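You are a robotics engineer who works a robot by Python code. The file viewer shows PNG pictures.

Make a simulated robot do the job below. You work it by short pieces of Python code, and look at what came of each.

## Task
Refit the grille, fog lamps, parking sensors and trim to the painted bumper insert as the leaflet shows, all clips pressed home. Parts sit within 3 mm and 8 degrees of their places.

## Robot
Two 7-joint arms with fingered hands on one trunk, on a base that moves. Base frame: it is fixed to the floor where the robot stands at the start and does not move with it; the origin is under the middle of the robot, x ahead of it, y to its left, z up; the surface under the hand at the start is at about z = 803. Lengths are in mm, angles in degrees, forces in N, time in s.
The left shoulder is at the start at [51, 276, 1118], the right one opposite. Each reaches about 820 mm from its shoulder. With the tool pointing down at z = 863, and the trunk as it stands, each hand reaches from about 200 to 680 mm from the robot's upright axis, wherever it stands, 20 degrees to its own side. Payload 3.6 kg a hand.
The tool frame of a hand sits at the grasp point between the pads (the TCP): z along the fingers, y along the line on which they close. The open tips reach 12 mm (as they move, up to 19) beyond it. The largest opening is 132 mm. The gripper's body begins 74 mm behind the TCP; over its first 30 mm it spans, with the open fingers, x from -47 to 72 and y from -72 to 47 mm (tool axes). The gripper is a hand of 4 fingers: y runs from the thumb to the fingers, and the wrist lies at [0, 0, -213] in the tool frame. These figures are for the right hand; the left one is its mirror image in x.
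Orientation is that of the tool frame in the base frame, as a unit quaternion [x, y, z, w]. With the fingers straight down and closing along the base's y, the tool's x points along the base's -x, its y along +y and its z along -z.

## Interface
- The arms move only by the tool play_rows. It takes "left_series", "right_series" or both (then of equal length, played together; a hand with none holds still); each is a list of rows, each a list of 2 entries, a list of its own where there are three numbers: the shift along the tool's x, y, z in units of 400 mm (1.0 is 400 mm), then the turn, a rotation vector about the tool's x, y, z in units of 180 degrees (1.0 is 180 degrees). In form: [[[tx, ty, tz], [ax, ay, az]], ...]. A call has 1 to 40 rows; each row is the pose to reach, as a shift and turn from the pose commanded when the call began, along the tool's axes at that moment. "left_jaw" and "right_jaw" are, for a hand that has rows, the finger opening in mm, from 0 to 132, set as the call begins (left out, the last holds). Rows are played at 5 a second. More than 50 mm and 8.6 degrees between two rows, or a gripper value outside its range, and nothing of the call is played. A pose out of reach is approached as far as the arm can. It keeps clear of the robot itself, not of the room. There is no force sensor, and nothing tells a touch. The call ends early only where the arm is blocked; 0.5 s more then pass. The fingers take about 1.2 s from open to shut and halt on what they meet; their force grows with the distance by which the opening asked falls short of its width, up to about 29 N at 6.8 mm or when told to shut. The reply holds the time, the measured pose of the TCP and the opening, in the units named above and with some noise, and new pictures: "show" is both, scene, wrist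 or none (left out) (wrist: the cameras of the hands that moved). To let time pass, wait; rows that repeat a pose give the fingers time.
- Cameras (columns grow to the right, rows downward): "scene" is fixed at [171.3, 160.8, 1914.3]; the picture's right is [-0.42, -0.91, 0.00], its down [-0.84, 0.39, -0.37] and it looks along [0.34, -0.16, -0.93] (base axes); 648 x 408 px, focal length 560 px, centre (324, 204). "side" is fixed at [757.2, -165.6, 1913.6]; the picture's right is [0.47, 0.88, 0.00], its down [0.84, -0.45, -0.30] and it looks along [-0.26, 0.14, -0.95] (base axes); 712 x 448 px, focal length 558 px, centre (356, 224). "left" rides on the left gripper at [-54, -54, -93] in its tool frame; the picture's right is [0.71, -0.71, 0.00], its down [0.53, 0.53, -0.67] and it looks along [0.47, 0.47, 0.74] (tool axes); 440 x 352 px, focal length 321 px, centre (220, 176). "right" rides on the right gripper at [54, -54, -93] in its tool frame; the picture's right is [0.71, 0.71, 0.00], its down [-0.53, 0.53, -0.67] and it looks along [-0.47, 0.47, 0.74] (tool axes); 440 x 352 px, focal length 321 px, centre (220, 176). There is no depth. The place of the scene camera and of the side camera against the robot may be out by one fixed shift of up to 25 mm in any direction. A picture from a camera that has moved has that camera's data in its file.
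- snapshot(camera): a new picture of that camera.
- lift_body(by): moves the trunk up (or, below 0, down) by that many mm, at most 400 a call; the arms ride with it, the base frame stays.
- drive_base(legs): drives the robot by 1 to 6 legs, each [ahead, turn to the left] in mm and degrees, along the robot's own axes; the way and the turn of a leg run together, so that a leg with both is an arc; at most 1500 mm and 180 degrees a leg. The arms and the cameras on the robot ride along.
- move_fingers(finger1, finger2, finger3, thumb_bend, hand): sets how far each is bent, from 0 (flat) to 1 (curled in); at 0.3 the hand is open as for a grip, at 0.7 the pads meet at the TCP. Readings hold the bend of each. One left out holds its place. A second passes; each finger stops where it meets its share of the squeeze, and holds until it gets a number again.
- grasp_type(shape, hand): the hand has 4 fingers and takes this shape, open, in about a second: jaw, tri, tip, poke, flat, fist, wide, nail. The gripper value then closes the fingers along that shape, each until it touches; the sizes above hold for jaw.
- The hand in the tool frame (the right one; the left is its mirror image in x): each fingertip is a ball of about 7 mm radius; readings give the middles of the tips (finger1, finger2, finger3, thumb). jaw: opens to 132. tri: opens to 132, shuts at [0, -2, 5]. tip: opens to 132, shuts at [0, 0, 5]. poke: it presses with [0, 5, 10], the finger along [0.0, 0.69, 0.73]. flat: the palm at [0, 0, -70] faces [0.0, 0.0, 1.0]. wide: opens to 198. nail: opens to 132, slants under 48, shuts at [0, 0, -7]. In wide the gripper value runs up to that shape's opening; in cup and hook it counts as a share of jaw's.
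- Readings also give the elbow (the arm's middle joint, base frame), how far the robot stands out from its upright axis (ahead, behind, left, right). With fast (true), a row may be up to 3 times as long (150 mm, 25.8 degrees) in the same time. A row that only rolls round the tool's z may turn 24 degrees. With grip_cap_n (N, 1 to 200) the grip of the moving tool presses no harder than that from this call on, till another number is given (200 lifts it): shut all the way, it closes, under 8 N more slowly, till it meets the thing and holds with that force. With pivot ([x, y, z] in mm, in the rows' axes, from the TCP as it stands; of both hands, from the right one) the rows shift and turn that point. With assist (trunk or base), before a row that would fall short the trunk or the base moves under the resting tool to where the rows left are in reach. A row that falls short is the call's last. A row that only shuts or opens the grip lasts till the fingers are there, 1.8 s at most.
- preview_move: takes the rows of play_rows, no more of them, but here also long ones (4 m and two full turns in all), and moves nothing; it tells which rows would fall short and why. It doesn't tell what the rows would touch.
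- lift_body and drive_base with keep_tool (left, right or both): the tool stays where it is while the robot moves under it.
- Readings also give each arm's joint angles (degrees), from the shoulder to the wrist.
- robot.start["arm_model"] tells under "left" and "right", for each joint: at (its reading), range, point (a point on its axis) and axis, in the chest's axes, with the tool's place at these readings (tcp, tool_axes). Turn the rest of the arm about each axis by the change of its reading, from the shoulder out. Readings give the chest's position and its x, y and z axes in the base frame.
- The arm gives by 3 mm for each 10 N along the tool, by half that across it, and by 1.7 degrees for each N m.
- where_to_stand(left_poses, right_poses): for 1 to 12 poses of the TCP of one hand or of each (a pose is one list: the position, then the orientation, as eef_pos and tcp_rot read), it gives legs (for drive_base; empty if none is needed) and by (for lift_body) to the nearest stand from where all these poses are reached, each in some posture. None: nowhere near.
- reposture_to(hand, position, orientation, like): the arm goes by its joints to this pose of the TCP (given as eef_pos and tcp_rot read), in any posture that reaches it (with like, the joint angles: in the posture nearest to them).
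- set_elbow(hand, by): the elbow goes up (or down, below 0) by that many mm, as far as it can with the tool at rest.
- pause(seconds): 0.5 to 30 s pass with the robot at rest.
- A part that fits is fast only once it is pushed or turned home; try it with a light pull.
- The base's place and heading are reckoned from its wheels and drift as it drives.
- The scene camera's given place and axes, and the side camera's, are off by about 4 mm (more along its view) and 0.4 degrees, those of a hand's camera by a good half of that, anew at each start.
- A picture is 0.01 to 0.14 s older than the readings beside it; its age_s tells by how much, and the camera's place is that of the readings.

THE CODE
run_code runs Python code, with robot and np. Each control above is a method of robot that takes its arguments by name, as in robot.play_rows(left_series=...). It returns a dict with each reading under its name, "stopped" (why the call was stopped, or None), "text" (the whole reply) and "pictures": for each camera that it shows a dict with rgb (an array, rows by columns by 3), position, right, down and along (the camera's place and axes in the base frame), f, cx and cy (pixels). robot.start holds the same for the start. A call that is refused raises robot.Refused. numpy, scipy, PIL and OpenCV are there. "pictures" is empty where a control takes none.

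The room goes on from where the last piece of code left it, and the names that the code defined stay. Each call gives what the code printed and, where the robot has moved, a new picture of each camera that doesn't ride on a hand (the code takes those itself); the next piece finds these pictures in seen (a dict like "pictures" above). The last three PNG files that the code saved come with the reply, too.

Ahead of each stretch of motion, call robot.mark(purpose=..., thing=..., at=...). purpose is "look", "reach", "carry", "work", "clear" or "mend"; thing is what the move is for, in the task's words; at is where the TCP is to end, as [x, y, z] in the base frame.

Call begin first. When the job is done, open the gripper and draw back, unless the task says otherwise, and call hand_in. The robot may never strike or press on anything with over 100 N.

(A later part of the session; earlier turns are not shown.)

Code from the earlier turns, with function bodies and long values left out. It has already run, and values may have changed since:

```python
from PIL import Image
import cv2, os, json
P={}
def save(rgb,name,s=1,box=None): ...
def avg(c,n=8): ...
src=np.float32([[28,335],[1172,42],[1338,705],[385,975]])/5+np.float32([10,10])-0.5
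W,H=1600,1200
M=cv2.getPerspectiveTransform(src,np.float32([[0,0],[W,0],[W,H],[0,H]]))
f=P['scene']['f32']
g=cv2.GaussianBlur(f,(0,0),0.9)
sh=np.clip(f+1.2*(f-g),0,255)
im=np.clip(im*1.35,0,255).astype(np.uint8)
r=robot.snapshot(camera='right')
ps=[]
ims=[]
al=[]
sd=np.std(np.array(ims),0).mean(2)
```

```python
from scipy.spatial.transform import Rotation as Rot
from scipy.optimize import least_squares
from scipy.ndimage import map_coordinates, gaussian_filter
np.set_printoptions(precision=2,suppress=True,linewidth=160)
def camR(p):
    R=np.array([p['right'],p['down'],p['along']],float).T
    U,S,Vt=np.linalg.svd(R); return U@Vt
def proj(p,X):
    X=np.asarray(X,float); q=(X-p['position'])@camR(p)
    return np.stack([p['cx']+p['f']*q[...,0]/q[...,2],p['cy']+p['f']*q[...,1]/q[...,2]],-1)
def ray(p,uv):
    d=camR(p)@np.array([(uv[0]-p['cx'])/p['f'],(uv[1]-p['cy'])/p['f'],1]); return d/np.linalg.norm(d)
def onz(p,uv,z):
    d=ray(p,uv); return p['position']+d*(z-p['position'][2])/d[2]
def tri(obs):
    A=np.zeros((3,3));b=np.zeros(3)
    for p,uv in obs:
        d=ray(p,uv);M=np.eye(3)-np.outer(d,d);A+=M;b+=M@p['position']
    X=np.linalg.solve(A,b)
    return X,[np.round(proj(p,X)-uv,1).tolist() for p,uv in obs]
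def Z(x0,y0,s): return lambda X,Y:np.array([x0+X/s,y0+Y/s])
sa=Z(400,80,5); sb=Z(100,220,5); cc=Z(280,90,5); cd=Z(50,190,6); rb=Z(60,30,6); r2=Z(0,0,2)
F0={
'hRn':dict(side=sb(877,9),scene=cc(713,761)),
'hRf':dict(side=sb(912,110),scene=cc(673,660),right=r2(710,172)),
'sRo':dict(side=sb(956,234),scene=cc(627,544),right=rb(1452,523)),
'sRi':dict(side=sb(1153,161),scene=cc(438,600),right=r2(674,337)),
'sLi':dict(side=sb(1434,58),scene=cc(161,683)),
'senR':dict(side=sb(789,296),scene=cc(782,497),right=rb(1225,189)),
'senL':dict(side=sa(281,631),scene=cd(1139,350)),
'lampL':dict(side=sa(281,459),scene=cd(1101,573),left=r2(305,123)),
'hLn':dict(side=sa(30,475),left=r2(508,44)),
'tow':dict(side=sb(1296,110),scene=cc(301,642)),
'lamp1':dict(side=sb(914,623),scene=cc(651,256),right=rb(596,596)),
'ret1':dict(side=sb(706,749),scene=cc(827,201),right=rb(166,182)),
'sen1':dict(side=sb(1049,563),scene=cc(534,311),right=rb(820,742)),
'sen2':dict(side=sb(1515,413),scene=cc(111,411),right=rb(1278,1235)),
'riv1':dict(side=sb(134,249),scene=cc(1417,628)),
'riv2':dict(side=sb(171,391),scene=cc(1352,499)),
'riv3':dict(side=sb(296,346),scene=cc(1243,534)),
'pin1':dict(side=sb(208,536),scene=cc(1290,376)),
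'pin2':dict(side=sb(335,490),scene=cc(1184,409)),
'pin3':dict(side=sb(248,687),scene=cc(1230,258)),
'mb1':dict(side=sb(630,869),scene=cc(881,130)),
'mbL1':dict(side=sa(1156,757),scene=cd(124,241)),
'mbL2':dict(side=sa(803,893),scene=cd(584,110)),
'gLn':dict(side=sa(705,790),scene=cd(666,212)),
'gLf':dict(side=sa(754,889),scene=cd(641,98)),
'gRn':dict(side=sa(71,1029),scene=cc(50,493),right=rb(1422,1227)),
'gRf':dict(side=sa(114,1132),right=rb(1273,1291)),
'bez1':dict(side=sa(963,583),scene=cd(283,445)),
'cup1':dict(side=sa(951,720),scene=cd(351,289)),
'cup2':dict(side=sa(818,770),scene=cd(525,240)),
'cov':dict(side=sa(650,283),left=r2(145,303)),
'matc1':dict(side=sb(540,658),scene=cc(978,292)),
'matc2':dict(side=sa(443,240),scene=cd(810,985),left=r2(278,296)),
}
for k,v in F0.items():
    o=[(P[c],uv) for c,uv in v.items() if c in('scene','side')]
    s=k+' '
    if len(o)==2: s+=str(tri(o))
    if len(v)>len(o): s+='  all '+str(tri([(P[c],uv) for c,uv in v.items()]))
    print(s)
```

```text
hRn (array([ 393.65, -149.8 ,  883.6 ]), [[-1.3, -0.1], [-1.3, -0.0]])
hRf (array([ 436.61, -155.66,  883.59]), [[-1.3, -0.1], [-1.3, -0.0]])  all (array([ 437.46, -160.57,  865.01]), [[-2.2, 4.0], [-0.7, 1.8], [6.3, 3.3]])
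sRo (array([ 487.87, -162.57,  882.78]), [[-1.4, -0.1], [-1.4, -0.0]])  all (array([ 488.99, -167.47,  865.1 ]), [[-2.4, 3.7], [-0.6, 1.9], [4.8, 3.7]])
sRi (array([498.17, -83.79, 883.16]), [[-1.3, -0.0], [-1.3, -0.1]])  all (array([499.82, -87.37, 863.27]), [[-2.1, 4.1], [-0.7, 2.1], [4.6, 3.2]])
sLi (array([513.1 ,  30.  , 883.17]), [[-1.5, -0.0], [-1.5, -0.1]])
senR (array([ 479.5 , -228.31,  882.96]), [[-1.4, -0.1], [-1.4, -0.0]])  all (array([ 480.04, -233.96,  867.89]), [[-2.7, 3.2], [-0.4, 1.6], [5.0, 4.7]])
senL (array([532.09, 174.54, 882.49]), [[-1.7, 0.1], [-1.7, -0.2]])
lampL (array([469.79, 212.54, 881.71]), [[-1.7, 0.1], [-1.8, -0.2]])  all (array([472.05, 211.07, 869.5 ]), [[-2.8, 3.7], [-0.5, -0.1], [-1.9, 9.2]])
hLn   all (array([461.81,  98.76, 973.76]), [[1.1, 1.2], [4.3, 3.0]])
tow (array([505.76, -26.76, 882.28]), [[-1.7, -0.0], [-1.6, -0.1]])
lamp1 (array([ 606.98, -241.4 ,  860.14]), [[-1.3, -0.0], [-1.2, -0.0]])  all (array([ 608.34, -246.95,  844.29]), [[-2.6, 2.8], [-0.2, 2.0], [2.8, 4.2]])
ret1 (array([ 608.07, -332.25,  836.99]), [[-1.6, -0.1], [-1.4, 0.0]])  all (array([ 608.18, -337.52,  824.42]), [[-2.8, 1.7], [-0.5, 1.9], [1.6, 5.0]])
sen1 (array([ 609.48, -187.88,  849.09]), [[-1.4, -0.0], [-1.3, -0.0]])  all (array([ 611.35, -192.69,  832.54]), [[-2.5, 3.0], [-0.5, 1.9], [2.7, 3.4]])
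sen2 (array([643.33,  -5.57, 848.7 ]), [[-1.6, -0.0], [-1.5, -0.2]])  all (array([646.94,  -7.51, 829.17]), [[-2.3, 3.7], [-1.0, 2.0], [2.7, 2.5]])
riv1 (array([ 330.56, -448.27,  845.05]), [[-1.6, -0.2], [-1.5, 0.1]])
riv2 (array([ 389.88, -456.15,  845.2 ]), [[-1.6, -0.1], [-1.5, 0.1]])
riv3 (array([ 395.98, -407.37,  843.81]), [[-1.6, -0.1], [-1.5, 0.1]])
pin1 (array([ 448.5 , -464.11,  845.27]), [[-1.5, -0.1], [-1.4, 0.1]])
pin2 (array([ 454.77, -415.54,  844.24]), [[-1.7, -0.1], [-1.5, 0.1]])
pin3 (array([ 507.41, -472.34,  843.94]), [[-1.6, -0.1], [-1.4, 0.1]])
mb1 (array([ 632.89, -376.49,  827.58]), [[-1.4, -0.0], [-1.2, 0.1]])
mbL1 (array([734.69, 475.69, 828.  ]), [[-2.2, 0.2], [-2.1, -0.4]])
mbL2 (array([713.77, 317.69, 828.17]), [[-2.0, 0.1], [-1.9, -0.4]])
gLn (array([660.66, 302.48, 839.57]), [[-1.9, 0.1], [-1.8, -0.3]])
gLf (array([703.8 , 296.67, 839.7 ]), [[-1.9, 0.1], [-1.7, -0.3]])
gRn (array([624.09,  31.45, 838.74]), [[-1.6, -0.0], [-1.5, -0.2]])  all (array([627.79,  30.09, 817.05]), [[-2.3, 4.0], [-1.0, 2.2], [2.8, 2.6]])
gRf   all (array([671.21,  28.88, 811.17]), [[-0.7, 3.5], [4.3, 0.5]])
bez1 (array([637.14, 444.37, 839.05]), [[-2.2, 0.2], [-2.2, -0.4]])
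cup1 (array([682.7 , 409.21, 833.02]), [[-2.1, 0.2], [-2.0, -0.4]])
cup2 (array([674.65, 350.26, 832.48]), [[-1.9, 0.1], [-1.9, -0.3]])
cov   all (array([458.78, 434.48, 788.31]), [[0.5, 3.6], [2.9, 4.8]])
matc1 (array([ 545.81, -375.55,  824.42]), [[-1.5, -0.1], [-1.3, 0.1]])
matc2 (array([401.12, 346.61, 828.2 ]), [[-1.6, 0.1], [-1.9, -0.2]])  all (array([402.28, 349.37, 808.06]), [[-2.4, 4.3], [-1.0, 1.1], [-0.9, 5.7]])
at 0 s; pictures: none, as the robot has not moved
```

```python
lib = r'''
import numpy as np, cv2
from PIL import Image, ImageDraw
from scipy.spatial.transform import Rotation as Rot
from scipy.optimize import least_squares
from scipy.ndimage import map_coordinates, gaussian_filter
def samp(p,uv,order=3):
    f=p.get('f32',p['rgb']).astype(np.float32)
    mx=(uv[...,0]-0.5).astype(np.float32); my=(uv[...,1]-0.5).astype(np.float32)
    return cv2.remap(f,mx,my,cv2.INTER_CUBIC,borderMode=cv2.BORDER_REPLICATE)
def ortho(p,c,half,res=0.25,ang=0):
    # picture up = +x (turned by ang), picture left = +y
    hx,hy=(half,half) if np.isscalar(half) else half
    a=np.arange(-hx,hx,res)+res/2; b=np.arange(-hy,hy,res)+res/2
    A,B=np.meshgrid(-a,-b,indexing='ij')
    ca,sa_=np.cos(np.radians(ang)),np.sin(np.radians(ang))
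    X=np.stack([c[0]+A*ca-B*sa_,c[1]+A*sa_+B*ca,np.full_like(A,c[2])],-1)
    return np.clip(samp(p,proj(p,X)),0,255).astype(np.uint8)
def circ(p,c,r,dr=None,sign=0,arc=None,fixr=False,it=3,chan=None):
    # circle edge at height c[2]; sign +1: brighter outside, -1: darker outside, 0: any colour change
    c=np.array(c,float); dr=dr or max(2.0,0.3*r)
    th=np.radians(np.arange(0,360,5.0)) if arc is None else np.radians(np.arange(arc[0],arc[1],4.0))
    for k in range(it):
        rr=np.arange(max(0.1,r-dr),r+dr,0.05)
        X=np.stack([c[0]+np.outer(np.cos(th),rr),c[1]+np.outer(np.sin(th),rr),np.full((len(th),len(rr)),c[2])],-1)
        I=samp(p,proj(p,X)).astype(float)
        px=np.linalg.norm(c-p['position'])/p['f']
        G=gaussian_filter(I,(0,0.5*px/0.05,0),order=(0,1,0),mode='nearest')
        if chan is not None: g=G@np.array(chan,float)*(sign or 1)
        else: g=np.linalg.norm(G,axis=2) if sign==0 else sign*G.mean(2)
        j=g.argmax(1); w=np.clip(g.max(1),1e-6,None); w=np.clip(w/np.median(w),0,1)
        e=np.stack([c[0]+np.cos(th)*rr[j],c[1]+np.sin(th)*rr[j]],1)
        fun=lambda v:w*(np.linalg.norm(e-v[:2],axis=1)-(r if fixr else v[2]))
        s=least_squares(fun,[c[0],c[1],r],loss='cauchy',f_scale=0.25*px)
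        c[:2]=s.x[:2]
        if not fixr: r=s.x[2]
        if k==0: dr=max(dr*0.7,1.3*px)
    return c,r,float(np.median(np.abs(s.fun)))
def tile(ims,n=None):
    n=n or int(np.ceil(np.sqrt(len(ims)*1.4))); h=max(i.shape[0] for i in ims); w=max(i.shape[1] for i in ims)
    m=-(-len(ims)//n); T=np.zeros((m*h,n*w,3),np.uint8)
    for k,i in enumerate(ims): T[(k//n)*h:(k//n)*h+i.shape[0],(k%n)*w:(k%n)*w+i.shape[1]]=i
    return T
def showc(p,c,r,label='',size=200,half=None):
    half=half or r*1.6+3
    o=np.ascontiguousarray(ortho(p,c,half,2*half/size)[:size,:size])
    s=size/(2*half)
    for t in np.arange(0,360,15):
        cv2.circle(o,(int(size/2+r*s*np.cos(np.radians(t))),int(size/2+r*s*np.sin(np.radians(t)))),1,(255,0,0),-1)
    cv2.putText(o,label,(2,12),cv2.FONT_HERSHEY_SIMPLEX,0.42,(255,255,0),1)
    return o
'''
exec(lib)
RAD=dict(hRn=(4.5,1),hRf=(4.5,1),hLn=(4.5,1),hLf=(4.5,1),sRo=(3,1),sRi=(3,1),sLi=(3,1),sLo=(3,1),senR=(11,1),senL=(11,1),lampL=(23,1),lampR=(23,1),lamp1=(8,0),ret1=(15,0),sen1=(10,0),sen2=(10,0),
 riv1=(9,-1),riv2=(9,-1),riv3=(9,-1),riv4=(9,-1),mb1=(5.5,-1),mbL1=(5.5,-1),mbL2=(5.5,-1),gLn=(4.5,1),gLf=(4.5,1),gRn=(4.5,1),gRf=(4.5,1),bez1=(30,-1),cup1=(13,1),cup2=(13,1))
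F0['hLf']=dict(side=sa(73,572)); F0['sLo']=dict(side=sa(124,688)); F0['lampR']=dict(scene=cc(917,627)); F0['riv4']=dict(scene=cc(1306,662))
ZZ={}
for k in RAD:
    v=F0[k]
    if 'scene' in v and 'side' in v: ZZ[k]=tri([(P[c],v[c]) for c in('scene','side')])[0][2]
    else: ZZ[k]={'h':883,'s':883,'l':883,'r':845,'g':839}[k[0]]
for c in P: P[c]['cam']=c
PICS={c+'0':P[c] for c in P}
OBS=[];ims=[]
for k,(r,sg) in RAD.items():
    for c,uv in F0[k].items():
        z=ZZ[k]-(22 if c in('left','right') else 0)
        if k=='lamp1':
            cc_,rr,e=circ(P[c],onz(P[c],uv,z),20,4,-1)
        else: cc_,rr,e=circ(P[c],onz(P[c],uv,z),r,None,sg)
        u=proj(P[c],cc_)
        print(k,c,np.round(u-uv,1),round(rr,2),round(e,2))
        ims.append(showc(P[c],cc_,rr,k+' '+c,150))
        OBS.append([c+'0',k,u,0.25 if r>5 else 0.3])
Image.fromarray(tile(ims,11)).save('a.png')
```

```text
hRn side [0.  0.2] 4.28 0.12
hRn scene [ 0.2 -0. ] 4.01 0.12
hRf side [0.1 0.3] 4.25 0.19
hRf scene [0.1 0.1] 4.05 0.08
hRf right [0.2 0.2] 4.27 0.05
hLn side [0.1 0.1] 4.31 0.11
hLn left [0.3 0.6] 4.28 0.05
hLf side [0.2 0.1] 4.16 0.13
sRo side [0.2 0.1] 2.91 0.17
sRo scene [0. 0.] 2.64 0.06
sRo right [0.1 0.2] 2.86 0.05
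sRi side [0.  0.3] 3.03 0.12
sRi scene [0.1 0.2] 2.61 0.08
sRi right [ 0.1 -0. ] 2.98 0.07
sLi side [-0.1 -0. ] 2.86 0.07
sLi scene [0.1 0.1] 2.6 0.14
sLo side [0.1 0.1] 2.98 0.14
senR side [0.  0.1] 10.96 0.14
senR scene [0.  0.2] 10.78 0.13
senR right [-0.1  0.6] 10.93 0.04
senL side [0.1 0. ] 11.03 0.12
senL scene [0. 0.] 10.74 0.16
lampL side [ 0.  -0.5] 24.13 0.2
lampL scene [-0.   0.1] 23.79 0.09
lampL left [0.5 1.8] 24.38 0.07
lampR scene [-0.1 -0.1] 23.78 0.12
lamp1 side [0.3 0.4] 20.76 0.15
lamp1 scene [-0.   0.7] 20.72 0.18
lamp1 right [ 0.7 -1.3] 20.74 0.14
ret1 side [-0.1  0. ] 13.91 0.24
ret1 scene [ 0.1 -0.1] 13.59 0.15
ret1 right [-0.1  0.8] 13.71 0.09
sen1 side [0.3 0.1] 10.63 0.22
sen1 scene [0.1 0.2] 10.6 0.19
sen1 right [-1.6 -0.1] 8.91 0.4
sen2 side [-0.1 -0. ] 10.71 0.28
sen2 scene [-0.   0.3] 10.6 0.12
sen2 right [0.1 0.3] 10.33 0.23
riv1 side [0.1 0.2] 8.84 0.28
riv1 scene [0.  0.2] 8.9 0.27
riv2 side [0.1 0. ] 8.83 0.2
riv2 scene [-0.   0.3] 9.03 0.34
riv3 side [ 0.1 -0.1] 8.85 0.17
riv3 scene [-0.  0.] 9.08 0.21
riv4 scene [0.  0.2] 8.91 0.28
mb1 side [0.1 0.1] 5.23 0.19
mb1 scene [0.2 0. ] 5.15 0.13
mbL1 side [0.2 0.1] 5.09 0.18
mbL1 scene [0.2 0. ] 4.73 0.17
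mbL2 side [-0.   0.1] 4.99 0.19
mbL2 scene [0.3 0.2] 5.13 0.28
gLn side [0.1 0.1] 4.58 0.08
gLn scene [0.1 0.2] 4.57 0.06
gLf side [0.1 0.2] 4.52 0.12
gLf scene [0.2 0.2] 4.4 0.1
gRn side [0.1 0.1] 4.68 0.11
gRn scene [0.  0.1] 4.25 0.11
gRn right [0.1 0.4] 4.25 0.05
gRf side [0.  0.3] 5.02 0.22
gRf right [0.2 0.1] 3.92 0.11
bez1 side [0.2 0.1] 29.11 0.26
bez1 scene [-0.3 -0.1] 29.12 0.24
cup1 side [-0.5  0.8] 12.12 0.29
cup1 scene [0.3 0.5] 12.54 0.42
cup2 side [-0.3  0.9] 12.0 0.24
cup2 scene [0.2 0.4] 12.58 0.33
at 0 s; pictures: a.png
```

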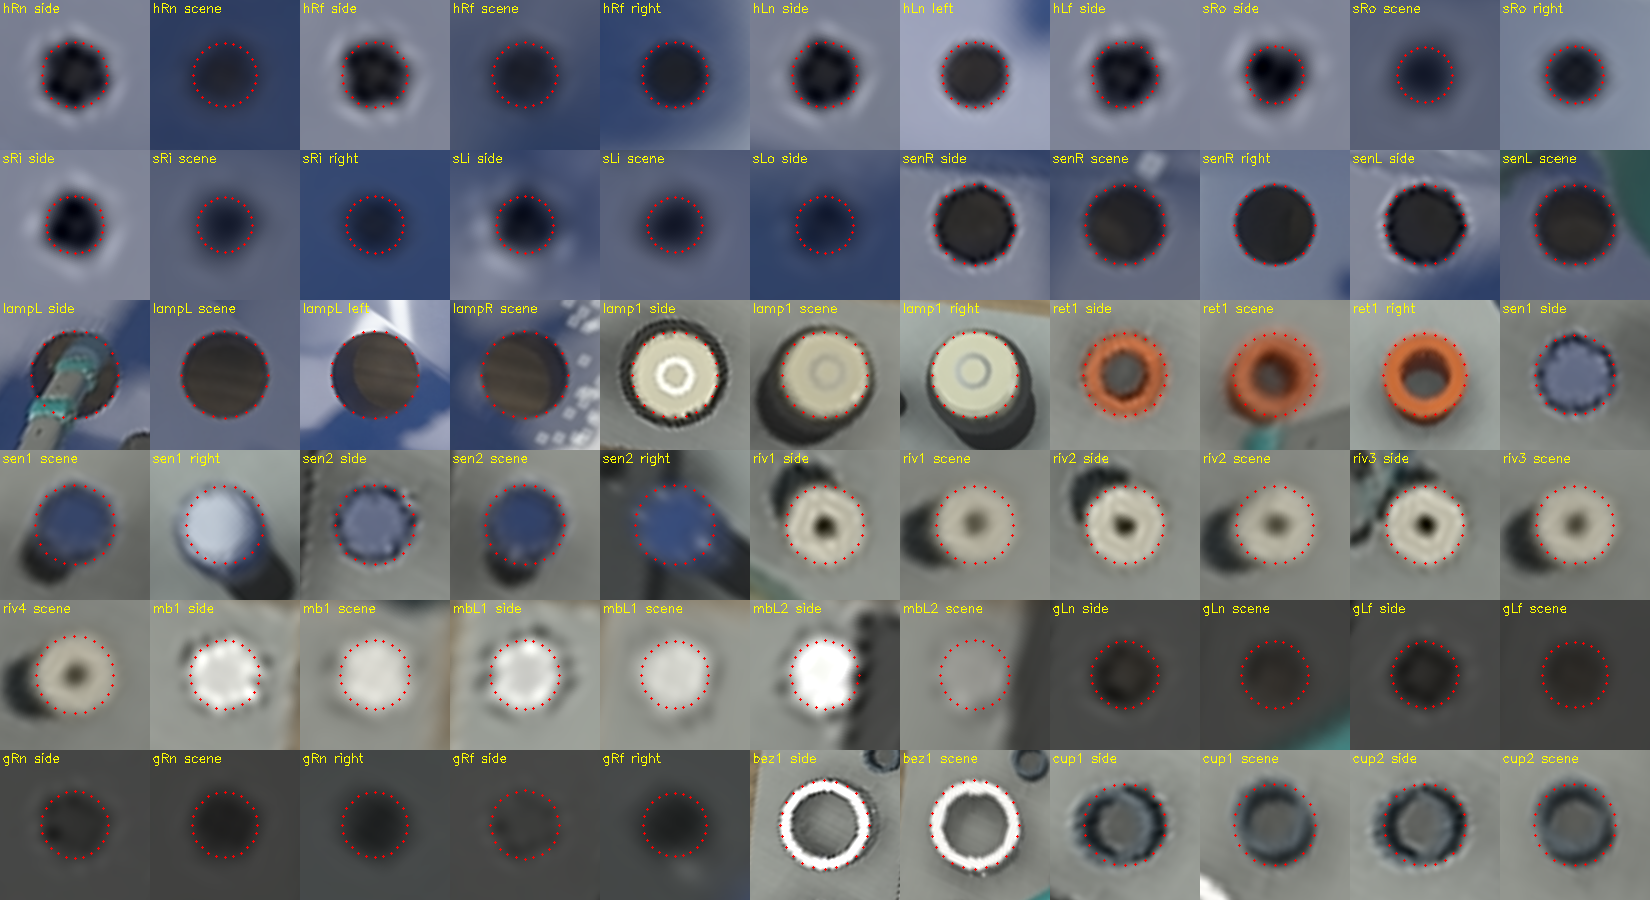

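```python
lib2 = r'''
CAL={c:np.zeros(6) for c in ['scene','side','left','right']}; SHIFT=np.zeros(3); PN={}
def corr(p,cal=None,shift=None,pn=None):
    c=p['cam']; cal=CAL[c] if cal is None else cal; shift=SHIFT if shift is None else shift
    R=camR(p); q=dict(p)
    R2=R@Rot.from_rotvec(np.radians(cal[3:6])).as_matrix()
    pos=p['position']+R@cal[:3]+(shift if c in('scene','side') else 0)
    if pn is not None:
        pos=pos+pn[:3]; R2=Rot.from_rotvec(np.radians(pn[3:])).as_matrix()@R2
    q['position']=pos; q['right'],q['down'],q['along']=R2.T
    return q
def C(name): return corr(PICS[name],pn=PN.get(name))
BUMP=['hRn','hRf','hLn','hLf','sRo','sRi','sLi','sLo','senR','senL','lampL','lampR']
def bumper(b):
    # b: x,y,z,ang, riv v, riv u n, riv u f, strip u, strip v i, strip v o, sen u, sen v, lamp u, lamp v
    L=dict(hRn=(b[5],-b[4]),hRf=(b[6],-b[4]),hLn=(b[5],b[4]),hLf=(b[6],b[4]),sRo=(b[7],-b[9]),sRi=(b[7],-b[8]),sLi=(b[7],b[8]),sLo=(b[7],b[9]),
      senR=(b[10],-b[11]),senL=(b[10],b[11]),lampR=(b[12],-b[13]),lampL=(b[12],b[13]))
    ca,s=np.cos(np.radians(b[3])),np.sin(np.radians(b[3]))
    return {k:np.array([b[0]+u*ca-v*s,b[1]+u*s+v*ca,b[2]]) for k,(u,v) in L.items()}
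B=np.array([433,-17,862,-7.5,137,-21.7,21.7,73,57,137,73,203,5,203.])
FX={}; SAMEZ=[]; PSIG=np.array([0.5,0.5,0.5,0.08,0.08,0.08])
def ba(verbose=True):
    global CAL,SHIFT,PN,B
    names=sorted({o[1] for o in OBS}-set(BUMP)); cams=list(CAL)
    hp=sorted({o[0] for o in OBS if PICS[o[0]]['cam'] in('left','right')})
    for k in names:
        if k not in FX:
            ob=[(C(o[0]),o[2]) for o in OBS if o[1]==k]
            FX[k]=tri(ob)[0] if len(ob)>1 else onz(*ob[0],820)
    x0=np.concatenate([CAL[c] for c in cams]+[SHIFT,B]+[PN.get(h,np.zeros(6)) for h in hp]+[FX[k] for k in names])
    byp={}
    for o in OBS: byp.setdefault(o[0],[]).append(o)
    nb=len(B)
    def un(x):
        cal={c:x[6*i:6*i+6] for i,c in enumerate(cams)}; sh=x[24:27]; b=x[27:27+nb]; o=27+nb
        pn={h:x[o+6*i:o+6*i+6] for i,h in enumerate(hp)}; o+=6*len(hp)
        F={k:x[o+3*i:o+3*i+3] for i,k in enumerate(names)}; F.update(bumper(b)); return cal,sh,b,pn,F
    Z0={k:FX[k][2] for k in names}
    def res(x,det=False):
        cal,sh,b,pn,F=un(x); r=[]; D=[]
        for n,os_ in byp.items():
            p=corr(PICS[n],cal[PICS[n]['cam']],sh,pn.get(n))
            e=proj(p,np.array([F[o[1]] for o in os_]))-np.array([o[2] for o in os_])
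            w=e/np.array([o[3] for o in os_])[:,None]
            nn=np.linalg.norm(w,axis=1,keepdims=True); w=w*np.sqrt(2*4*(np.sqrt(1+nn**2/4)-1)/(nn**2+1e-12)+1e-12*0) if True else w
            r.append(w.ravel())
            if det: D+=[(n,o[1],ee) for o,ee in zip(os_,e)]
        for c in cams:
            r.append(cal[c]/(np.array([3,3,6,.3,.3,.3]) if c in('scene','side') else np.array([1.6,1.6,2.5,.2,.2,.2])))
        r.append(sh/15); r.append([(b[5]+b[6])/0.01])
        for h in hp: r.append(pn[h]/PSIG)
        r.append([(F[k][2]-Z0[k])/50 for k in names])
        for g in SAMEZ:
            zz=np.array([F[k][2] for k in g if k in F]); r.append((zz-zz.mean())/0.15)
        return D if det else np.concatenate(r)
    s=least_squares(res,x0,x_scale='jac',max_nfev=30)
    cal,sh,b,pn,F=un(s.x); CAL=cal; SHIFT=sh; B=b; PN.update(pn); FX.update(F)
    sd=np.sqrt(np.diag(np.linalg.pinv(s.jac.T@s.jac)))
    if verbose:
        for i,c in enumerate(cams): print(c,CAL[c],sd[6*i:6*i+6])
        print('shift',SHIFT,'B',B,'sd',sd[27:31],'cost',s.cost,len(s.fun))
        print('big',[(n,k,np.round(e,1).tolist()) for n,k,e in res(s.x,True) if np.linalg.norm(e)>0.6])
    return s
'''
exec(lib2)
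bad={('right0','sen1'),('side0','cup1'),('side0','cup2'),('scene0','cup1'),('scene0','cup2'),('right0','lamp1'),('scene0','lamp1'),('side0','lamp1'),('side0','lampL')}
OBS=[o for o in OBS if (o[0],o[1]) not in bad]
for c in ['side','scene','right']: OBS.append([c+'0','lamp1',F0['lamp1'][c]+0.1,0.35])
for c in ['side','scene','left']: OBS.append([c+'0','matc2',F0['matc2'][c]+0.1,0.7])
for c in ['side','scene']: OBS.append([c+'0','matc1',F0['matc1'][c]+0.1,0.7])
SAMEZ=[['gLn','gLf','gRn','gRf'],['riv1','riv2','riv3','riv4'],['mb1','mbL1','mbL2'],['sen1','sen2'],['matc1','matc2']]
s=ba()
for k,v in FX.items(): print(k,v)
```

```text
scene [ 0.05  0.47 -0.59  0.04 -0.15  0.2 ] [2.37 2.77 4.15 0.18 0.15 0.12]
side [-0.11  0.78  1.31 -0.17 -0.15  0.16] [2.37 2.77 4.09 0.2  0.15 0.13]
left [ 0.17 -0.24  1.38  0.01  0.05  0.  ] [1.47 1.41 1.86 0.18 0.18 0.18]
right [-0.14  0.82 -1.47  0.04  0.02 -0.04] [1.43 1.46 1.87 0.15 0.15 0.15]
shift [  1.25  -5.95 -14.57] B [435.89 -24.38 860.97  -7.59 137.57 -21.93  21.93  73.7   57.82 137.56  73.75 204.34   6.13 234.28] sd [1.53 1.61 2.24 0.13] cost 6.760340018909152 203
big []
bez1 [642.7  439.98 816.98]
gLf [709.23 291.21 816.68]
gLn [665.77 297.21 816.68]
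gRf [671.47  18.34 816.67]
gRn [628.19  24.43 816.67]
lamp1 [ 610.36 -250.13  838.74]
matc1 [ 548.51 -384.62  803.51]
matc2 [404.91 342.64 803.51]
mb1 [ 635.99 -385.98  806.22]
mbL1 [740.54 470.91 806.22]
mbL2 [718.9  311.87 806.22]
ret1 [ 611.06 -341.25  816.56]
riv1 [ 331.78 -457.76  822.35]
riv2 [ 391.21 -465.74  822.36]
riv3 [ 397.7  -416.21  822.36]
riv4 [ 338.48 -408.46  822.36]
sen1 [ 612.91 -195.91  828.3 ]
sen2 [647.07 -12.67 828.33]
hRn [ 395.97 -157.85  860.97]
hRf [ 439.45 -163.64  860.97]
hLn [432.33 114.87 860.97]
hLf [475.81 109.08 860.97]
sRo [ 490.76 -170.48  860.97]
sRi [501.3  -91.43 860.97]
sLi [516.58  23.19 860.97]
sLo [527.12 102.23 860.97]
senR [ 481.99 -236.68  860.97]
senL [536.   168.42 860.97]
lampR [ 411.   -257.42  860.97]
lampL [472.92 207.03 860.97]
at 0 s; pictures: none, as the robot has not moved
```

```python
def grid(o,half,res,step=10):
    hx,hy=(half,half) if np.isscalar(half) else half
    o=np.ascontiguousarray(o)
    for a in np.arange(-(hx//step)*step,hx,step):
        y=int(round((hx-a)/res)); cv2.line(o,(0,y),(8 if a%(5*step) else 18,y),(255,0,0),1)
        if a%(2*step)==0: cv2.putText(o,str(int(a)),(20,y+4),cv2.FONT_HERSHEY_SIMPLEX,0.35,(255,255,0),1)
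    for b in np.arange(-(hy//step)*step,hy,step):
        x=int(round((hy-b)/res)); cv2.line(o,(x,0),(x,8 if b%(5*step) else 18),(255,0,0),1)
        if b%(2*step)==0: cv2.putText(o,str(int(b)),(x-8,30),cv2.FONT_HERSHEY_SIMPLEX,0.35,(255,255,0),1)
    return o
gc=np.mean([FX[k] for k in['gLf','gLn','gRf','gRn']],0); d=FX['gLf']+FX['gLn']-FX['gRf']-FX['gRn']; ga=np.degrees(np.arctan2(-d[0],d[1])); print(gc,ga)
gam=lambda o,g=0.55:(255*(o/255.)**g).astype(np.uint8)
ims=[grid(gam(ortho(C(n),gc,(60,180),0.25,ga)),(60,180),0.25) for n in['side0','scene0','right0']]
Image.fromarray(tile(ims,1)).save('a.png')
ims=[grid(ortho(C(n),[B[0],B[1],B[2]],(140,360),0.5,B[3]),(140,360),0.5,20) for n in['side0','scene0']]
Image.fromarray(tile(ims,1)).save('b.png')
ims=[grid(ortho(C(n),[560,-20,815],(270,560),0.7,0),(270,560),0.7,20) for n in['side0','scene0']]
Image.fromarray(tile(ims,1)).save('c.png')
```

```text
[668.67 157.8  816.67] -7.861609181497849
at 0 s; pictures: a.png, b.png, c.png
```

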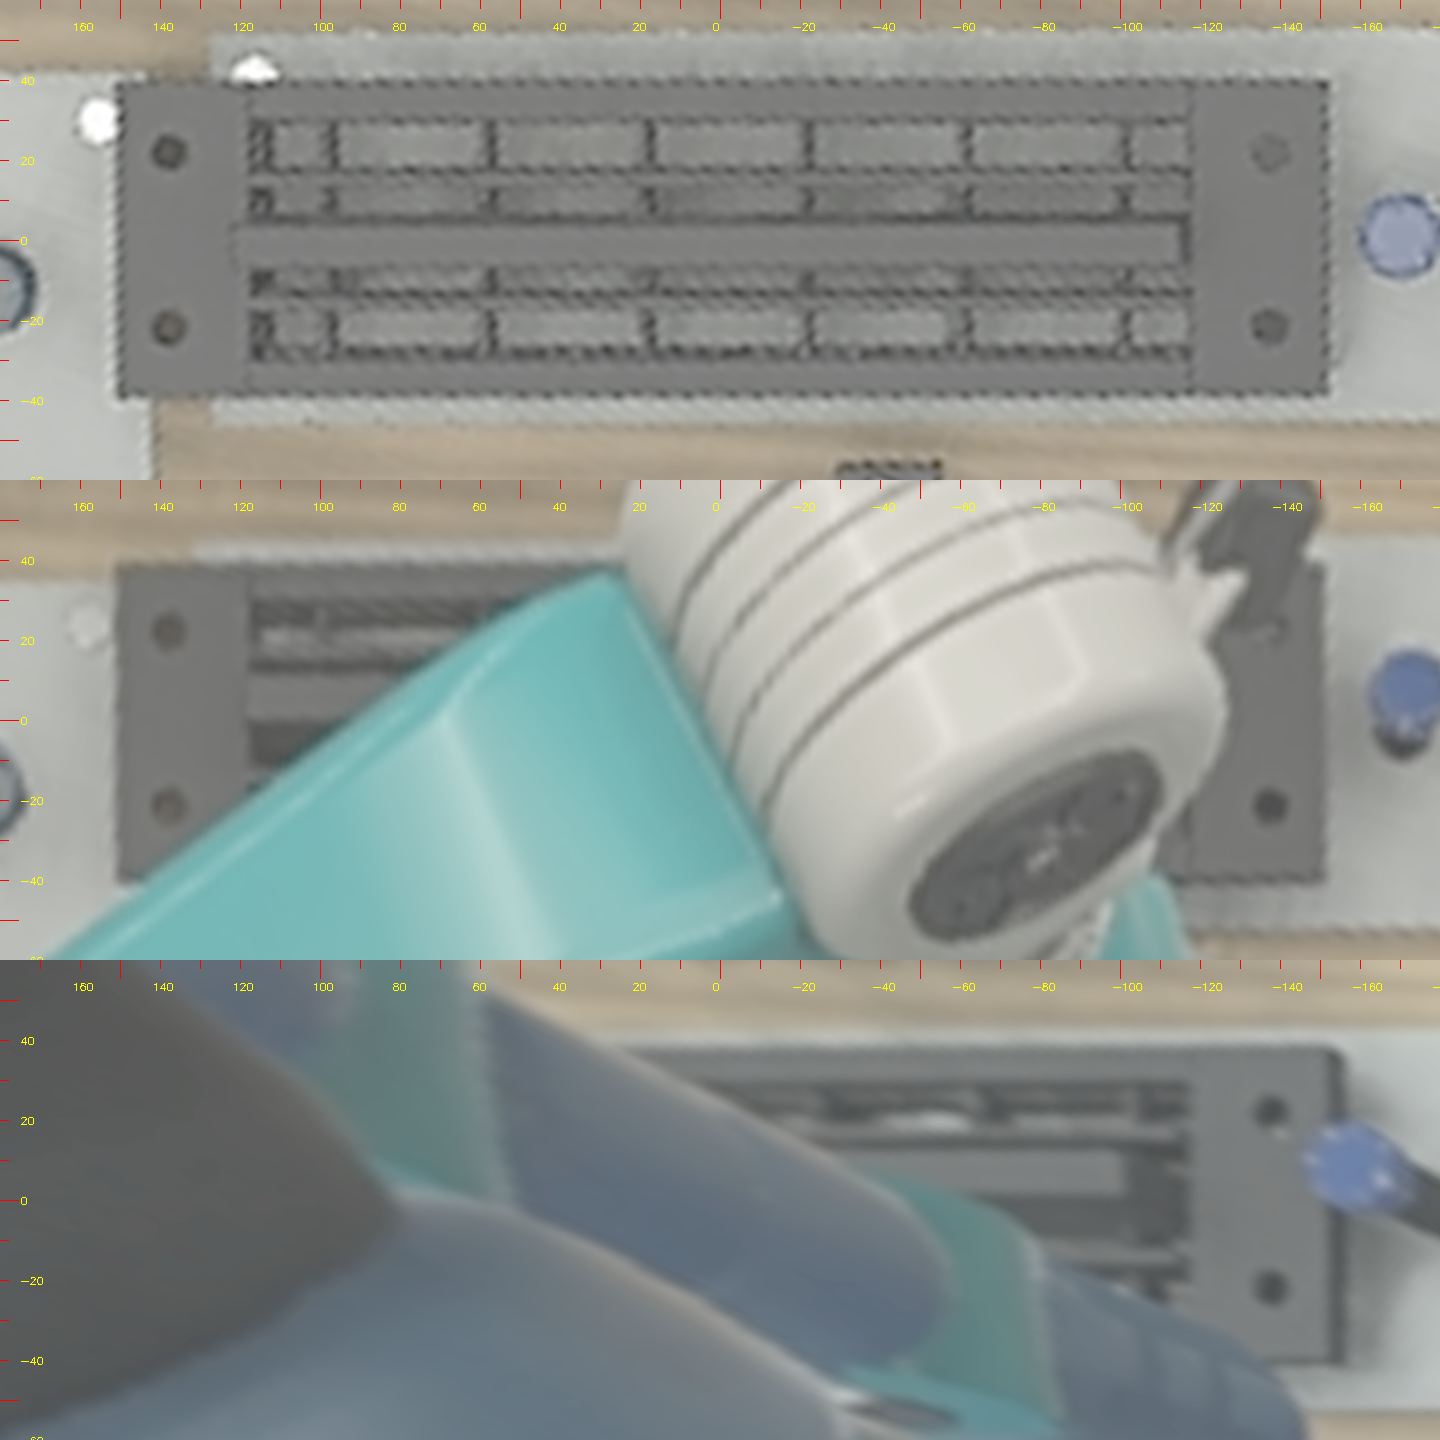

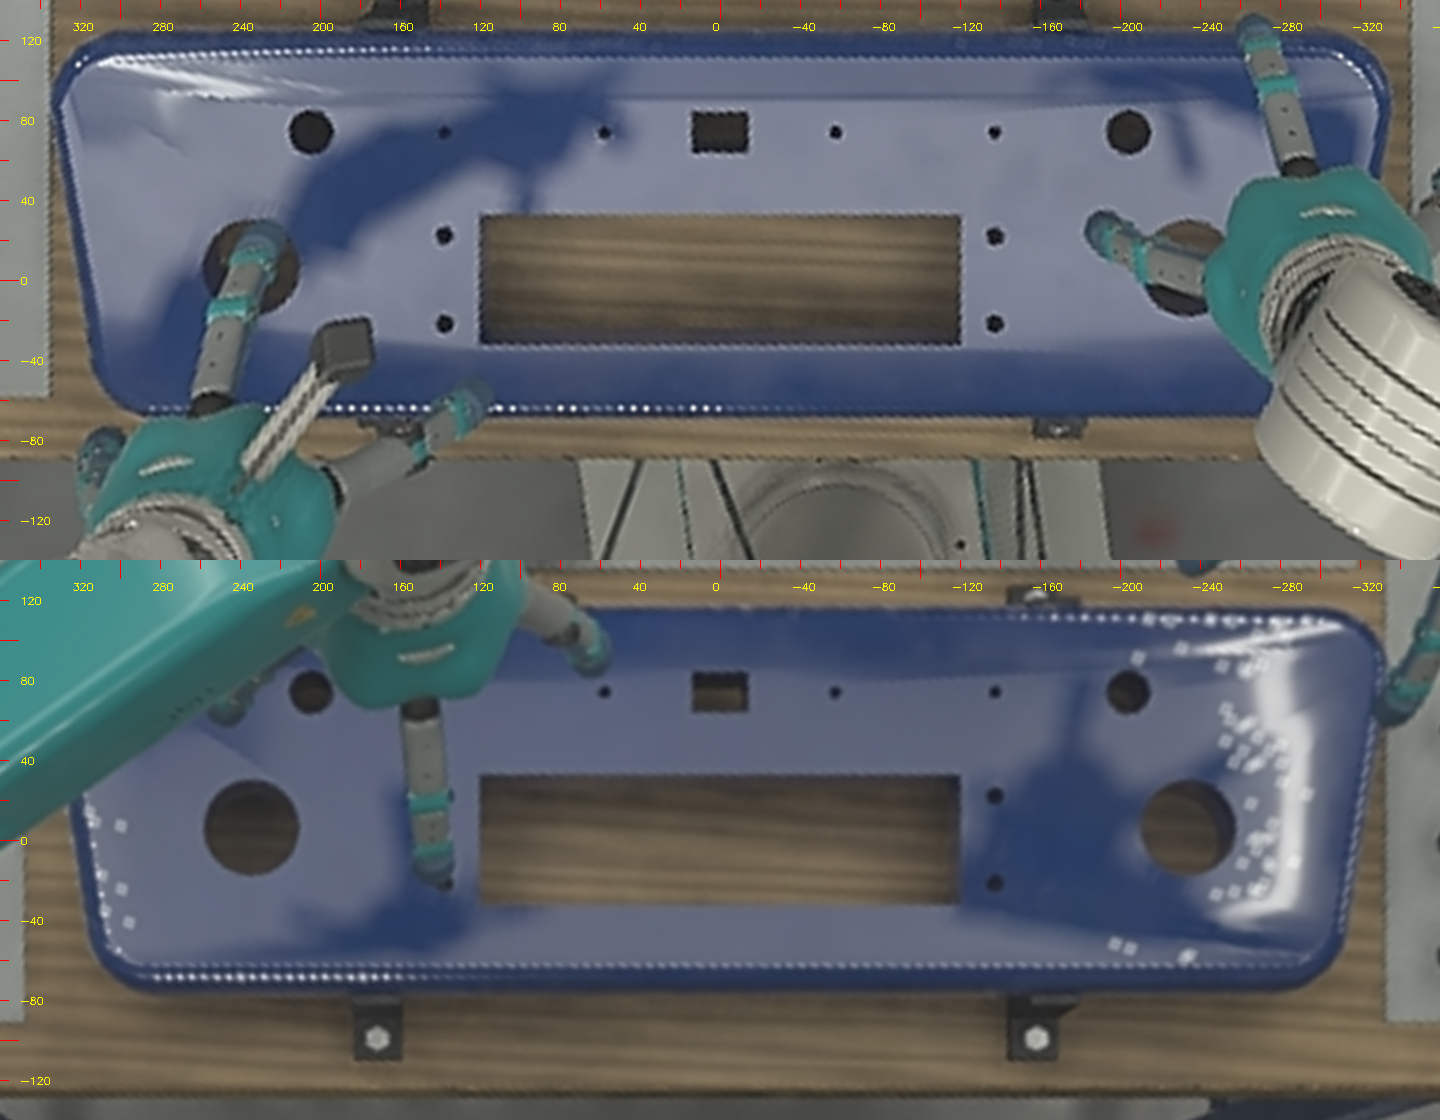

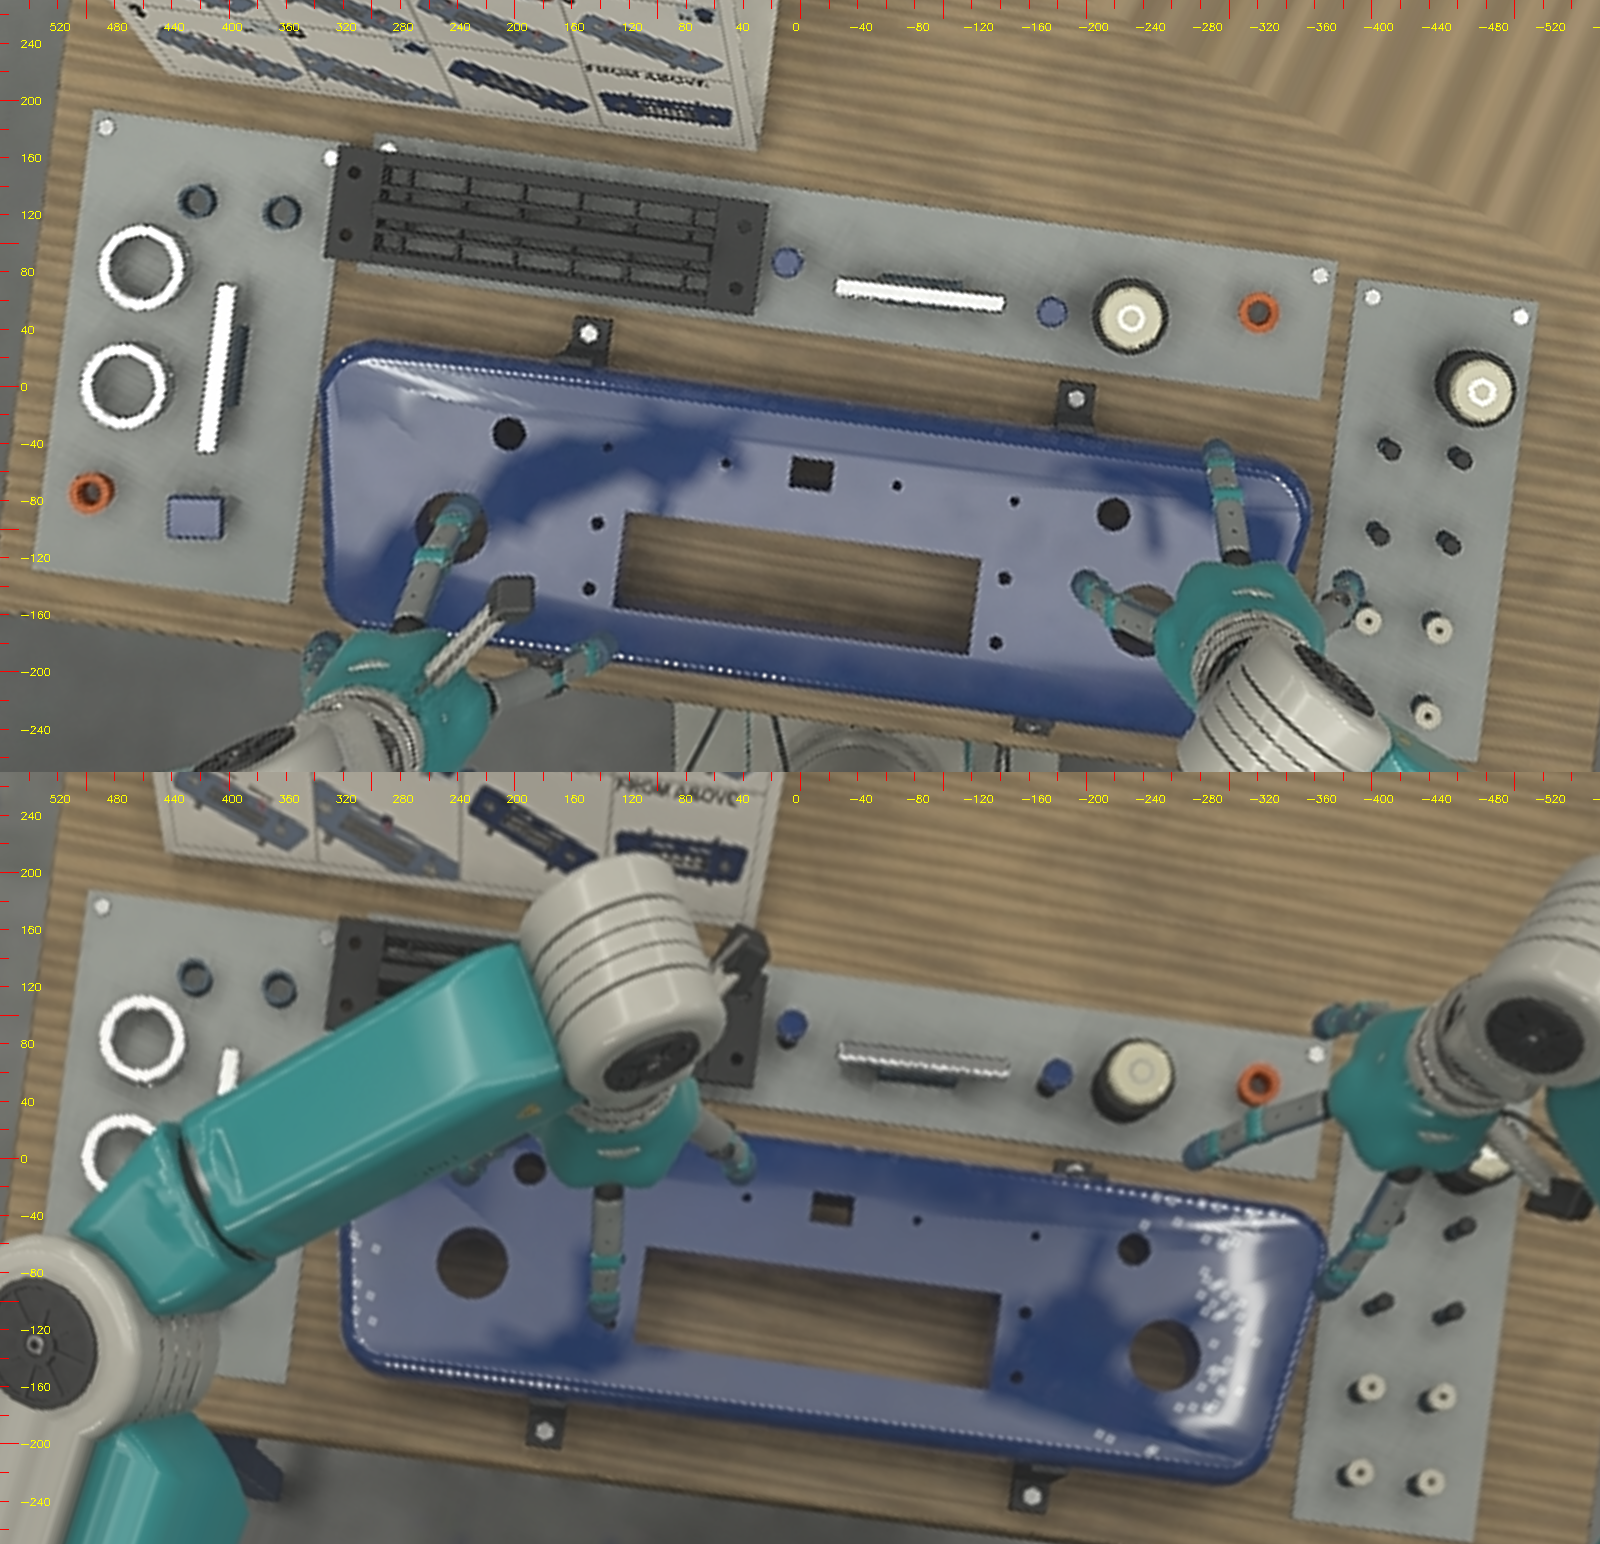

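```python
def TR(**kw):
    return tri([(C(n),np.array(uv,float)) for n,uv in kw.items()])
la=Z(10,10,5)
print('leaflet BL',TR(scene0=la(385,975),side0=sa(1125,890)))
print('leaflet TR',TR(scene0=la(1172,42),side0=(500,417)))
print('leaflet BR',TR(side0=(433,333),right0=r2(487,505)))
def Ryaw(a,tilt=None):
    # a = heading (deg) of the tool's y axis in the base; z straight down
    y=np.array([np.cos(np.radians(a)),np.sin(np.radians(a)),0]); z=np.array([0,0,-1.]); x=np.cross(y,z)
    return np.array([x,y,z]).T
def pose(p,a): return [float(v) for v in p]+Rot.from_matrix(Ryaw(a)).as_quat().tolist()
tests={'left':[([669,158,835],-8),([669,158,930],-8),([436,-24,885],-8),([643,440,825],45),([558,453,825],45),([485,475,825],45),([470,405,825],0),([572,390,825],80),([647,-13,835],0)],
'right':[([332,-458,825],90),([510,-480,825],90),([610,-250,840],90),([560,-480,840],90),([611,-341,820],90),([625,-105,825],-8),([432,115,870],90),([476,109,870],90),([473,207,880],90),([536,168,880],90),([647,-13,835],90)]}
for h in tests:
    for p,a in tests[h]:
        r=robot.where_to_stand(**{h+'_poses':[pose(p,a)]}); print(h,p,a,r['text'][:200])
r=robot.where_to_stand(left_poses=[pose(p,a) for p,a in tests['left']],right_poses=[pose(p,a) for p,a in tests['right']]);print(r)
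```

```text
leaflet BL (array([779.22, 424.24, 809.24]), [[-0.1, -0.0], [-0.1, 0.0]])
leaflet TR (array([ 877.64,   -8.39, 1061.16]), [[-0.3, -0.1], [-0.4, -0.0]])
leaflet BR (array([724.45,  10.76, 808.05]), [[-0.1, 0.5], [0.6, 0.1]])
left [669, 158, 835] -8 legs: [[0.0, -26.6], [167.7, 0.0], [0.0, 26.6]]
by: 0.0
left [669, 158, 930] -8 legs: [[150.0, 0.0]]
by: 0.0
left [436, -24, 885] -8 legs: []
by: -100.0
left [643, 440, 825] 45 legs: [[150.0, 0.0]]
by: 0.0
left [558, 453, 825] 45 legs: [[75.0, 0.0]]
by: 0.0
left [485, 475, 825] 45 legs: []
by: 0.0
left [470, 405, 825] 0 legs: []
by: 0.0
left [572, 390, 825] 80 legs: [[75.0, 0.0]]
by: 0.0
left [647, -13, 835] 0 legs: [[0.0, -45.0], [212.1, 0.0], [0.0, 45.0]]
by: 0.0
right [332, -458, 825] 90 legs: []
by: 0.0
right [510, -480, 825] 90 legs: [[75.0, 0.0]]
by: 0.0
right [610, -250, 840] 90 legs: [[75.0, 0.0]]
by: -100.0
right [560, -480, 840] 90 legs: [[75.0, 0.0]]
by: 0.0
right [611, -341, 820] 90 legs: [[75.0, 0.0]]
by: -100.0
right [625, -105, 825] -8 legs: [[150.0, 0.0]]
by: 0.0
right [432, 115, 870] 90 legs: [[0.0, 45.0], [106.1, 0.0], [0.0, -45.0]]
by: 0.0
right [476, 109, 870] 90 legs: [[0.0, 45.0], [106.1, 0.0], [0.0, -45.0]]
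by: 0.0
right [473, 207, 880] 90 legs: [[0.0, 63.4], [167.7, 0.0], [0.0, -63.4]]
by: 0.0
right [536, 168, 880] 90 legs: [[0.0, 45.0], [212.1, 0.0], [0.0, -45.0]]
by: 0.0
right [647, -13, 835] 90 legs: [[0.0, 45.0], [212.1, 0.0], [0.0, -45.0]]
by: 0.0
{'stopped': None, 'text': 'legs: [[0.0, 18.4], [237.2, 0.0], [0.0, -18.4]]\nby: 100.0', 'legs': [[0.0, 18.4], [237.2, 0.0], [0.0, -18.4]], 'by': 100.0, 'pictures': {}}
at 0 s; pictures: scene, side
```

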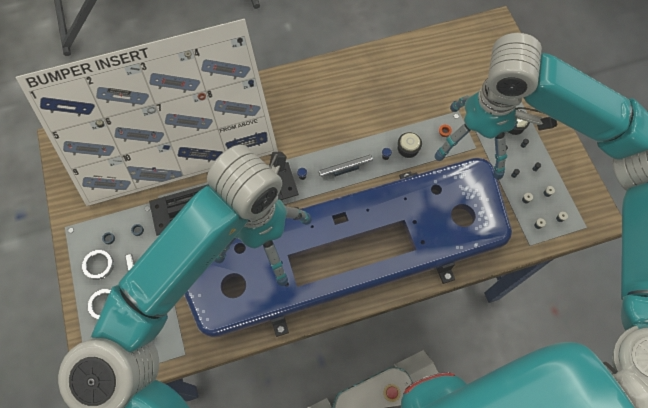

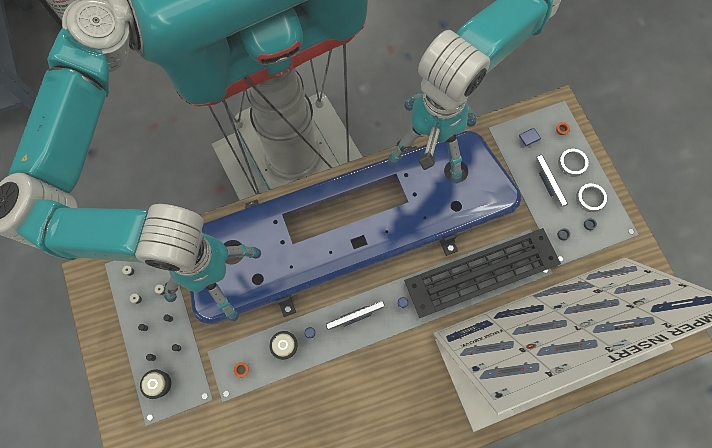

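```python
save(gam(P['side']['rgb'],0.7),'a.png',5,(150,0,420,230))
save(gam(P['scene']['rgb'],0.7),'b.png',3,(120,240,648,408))
save(gam(P['left']['rgb'],0.7),'c.png',5,(220,0,440,220))
```

```text
at 0 s; pictures: a.png, b.png, c.png
```

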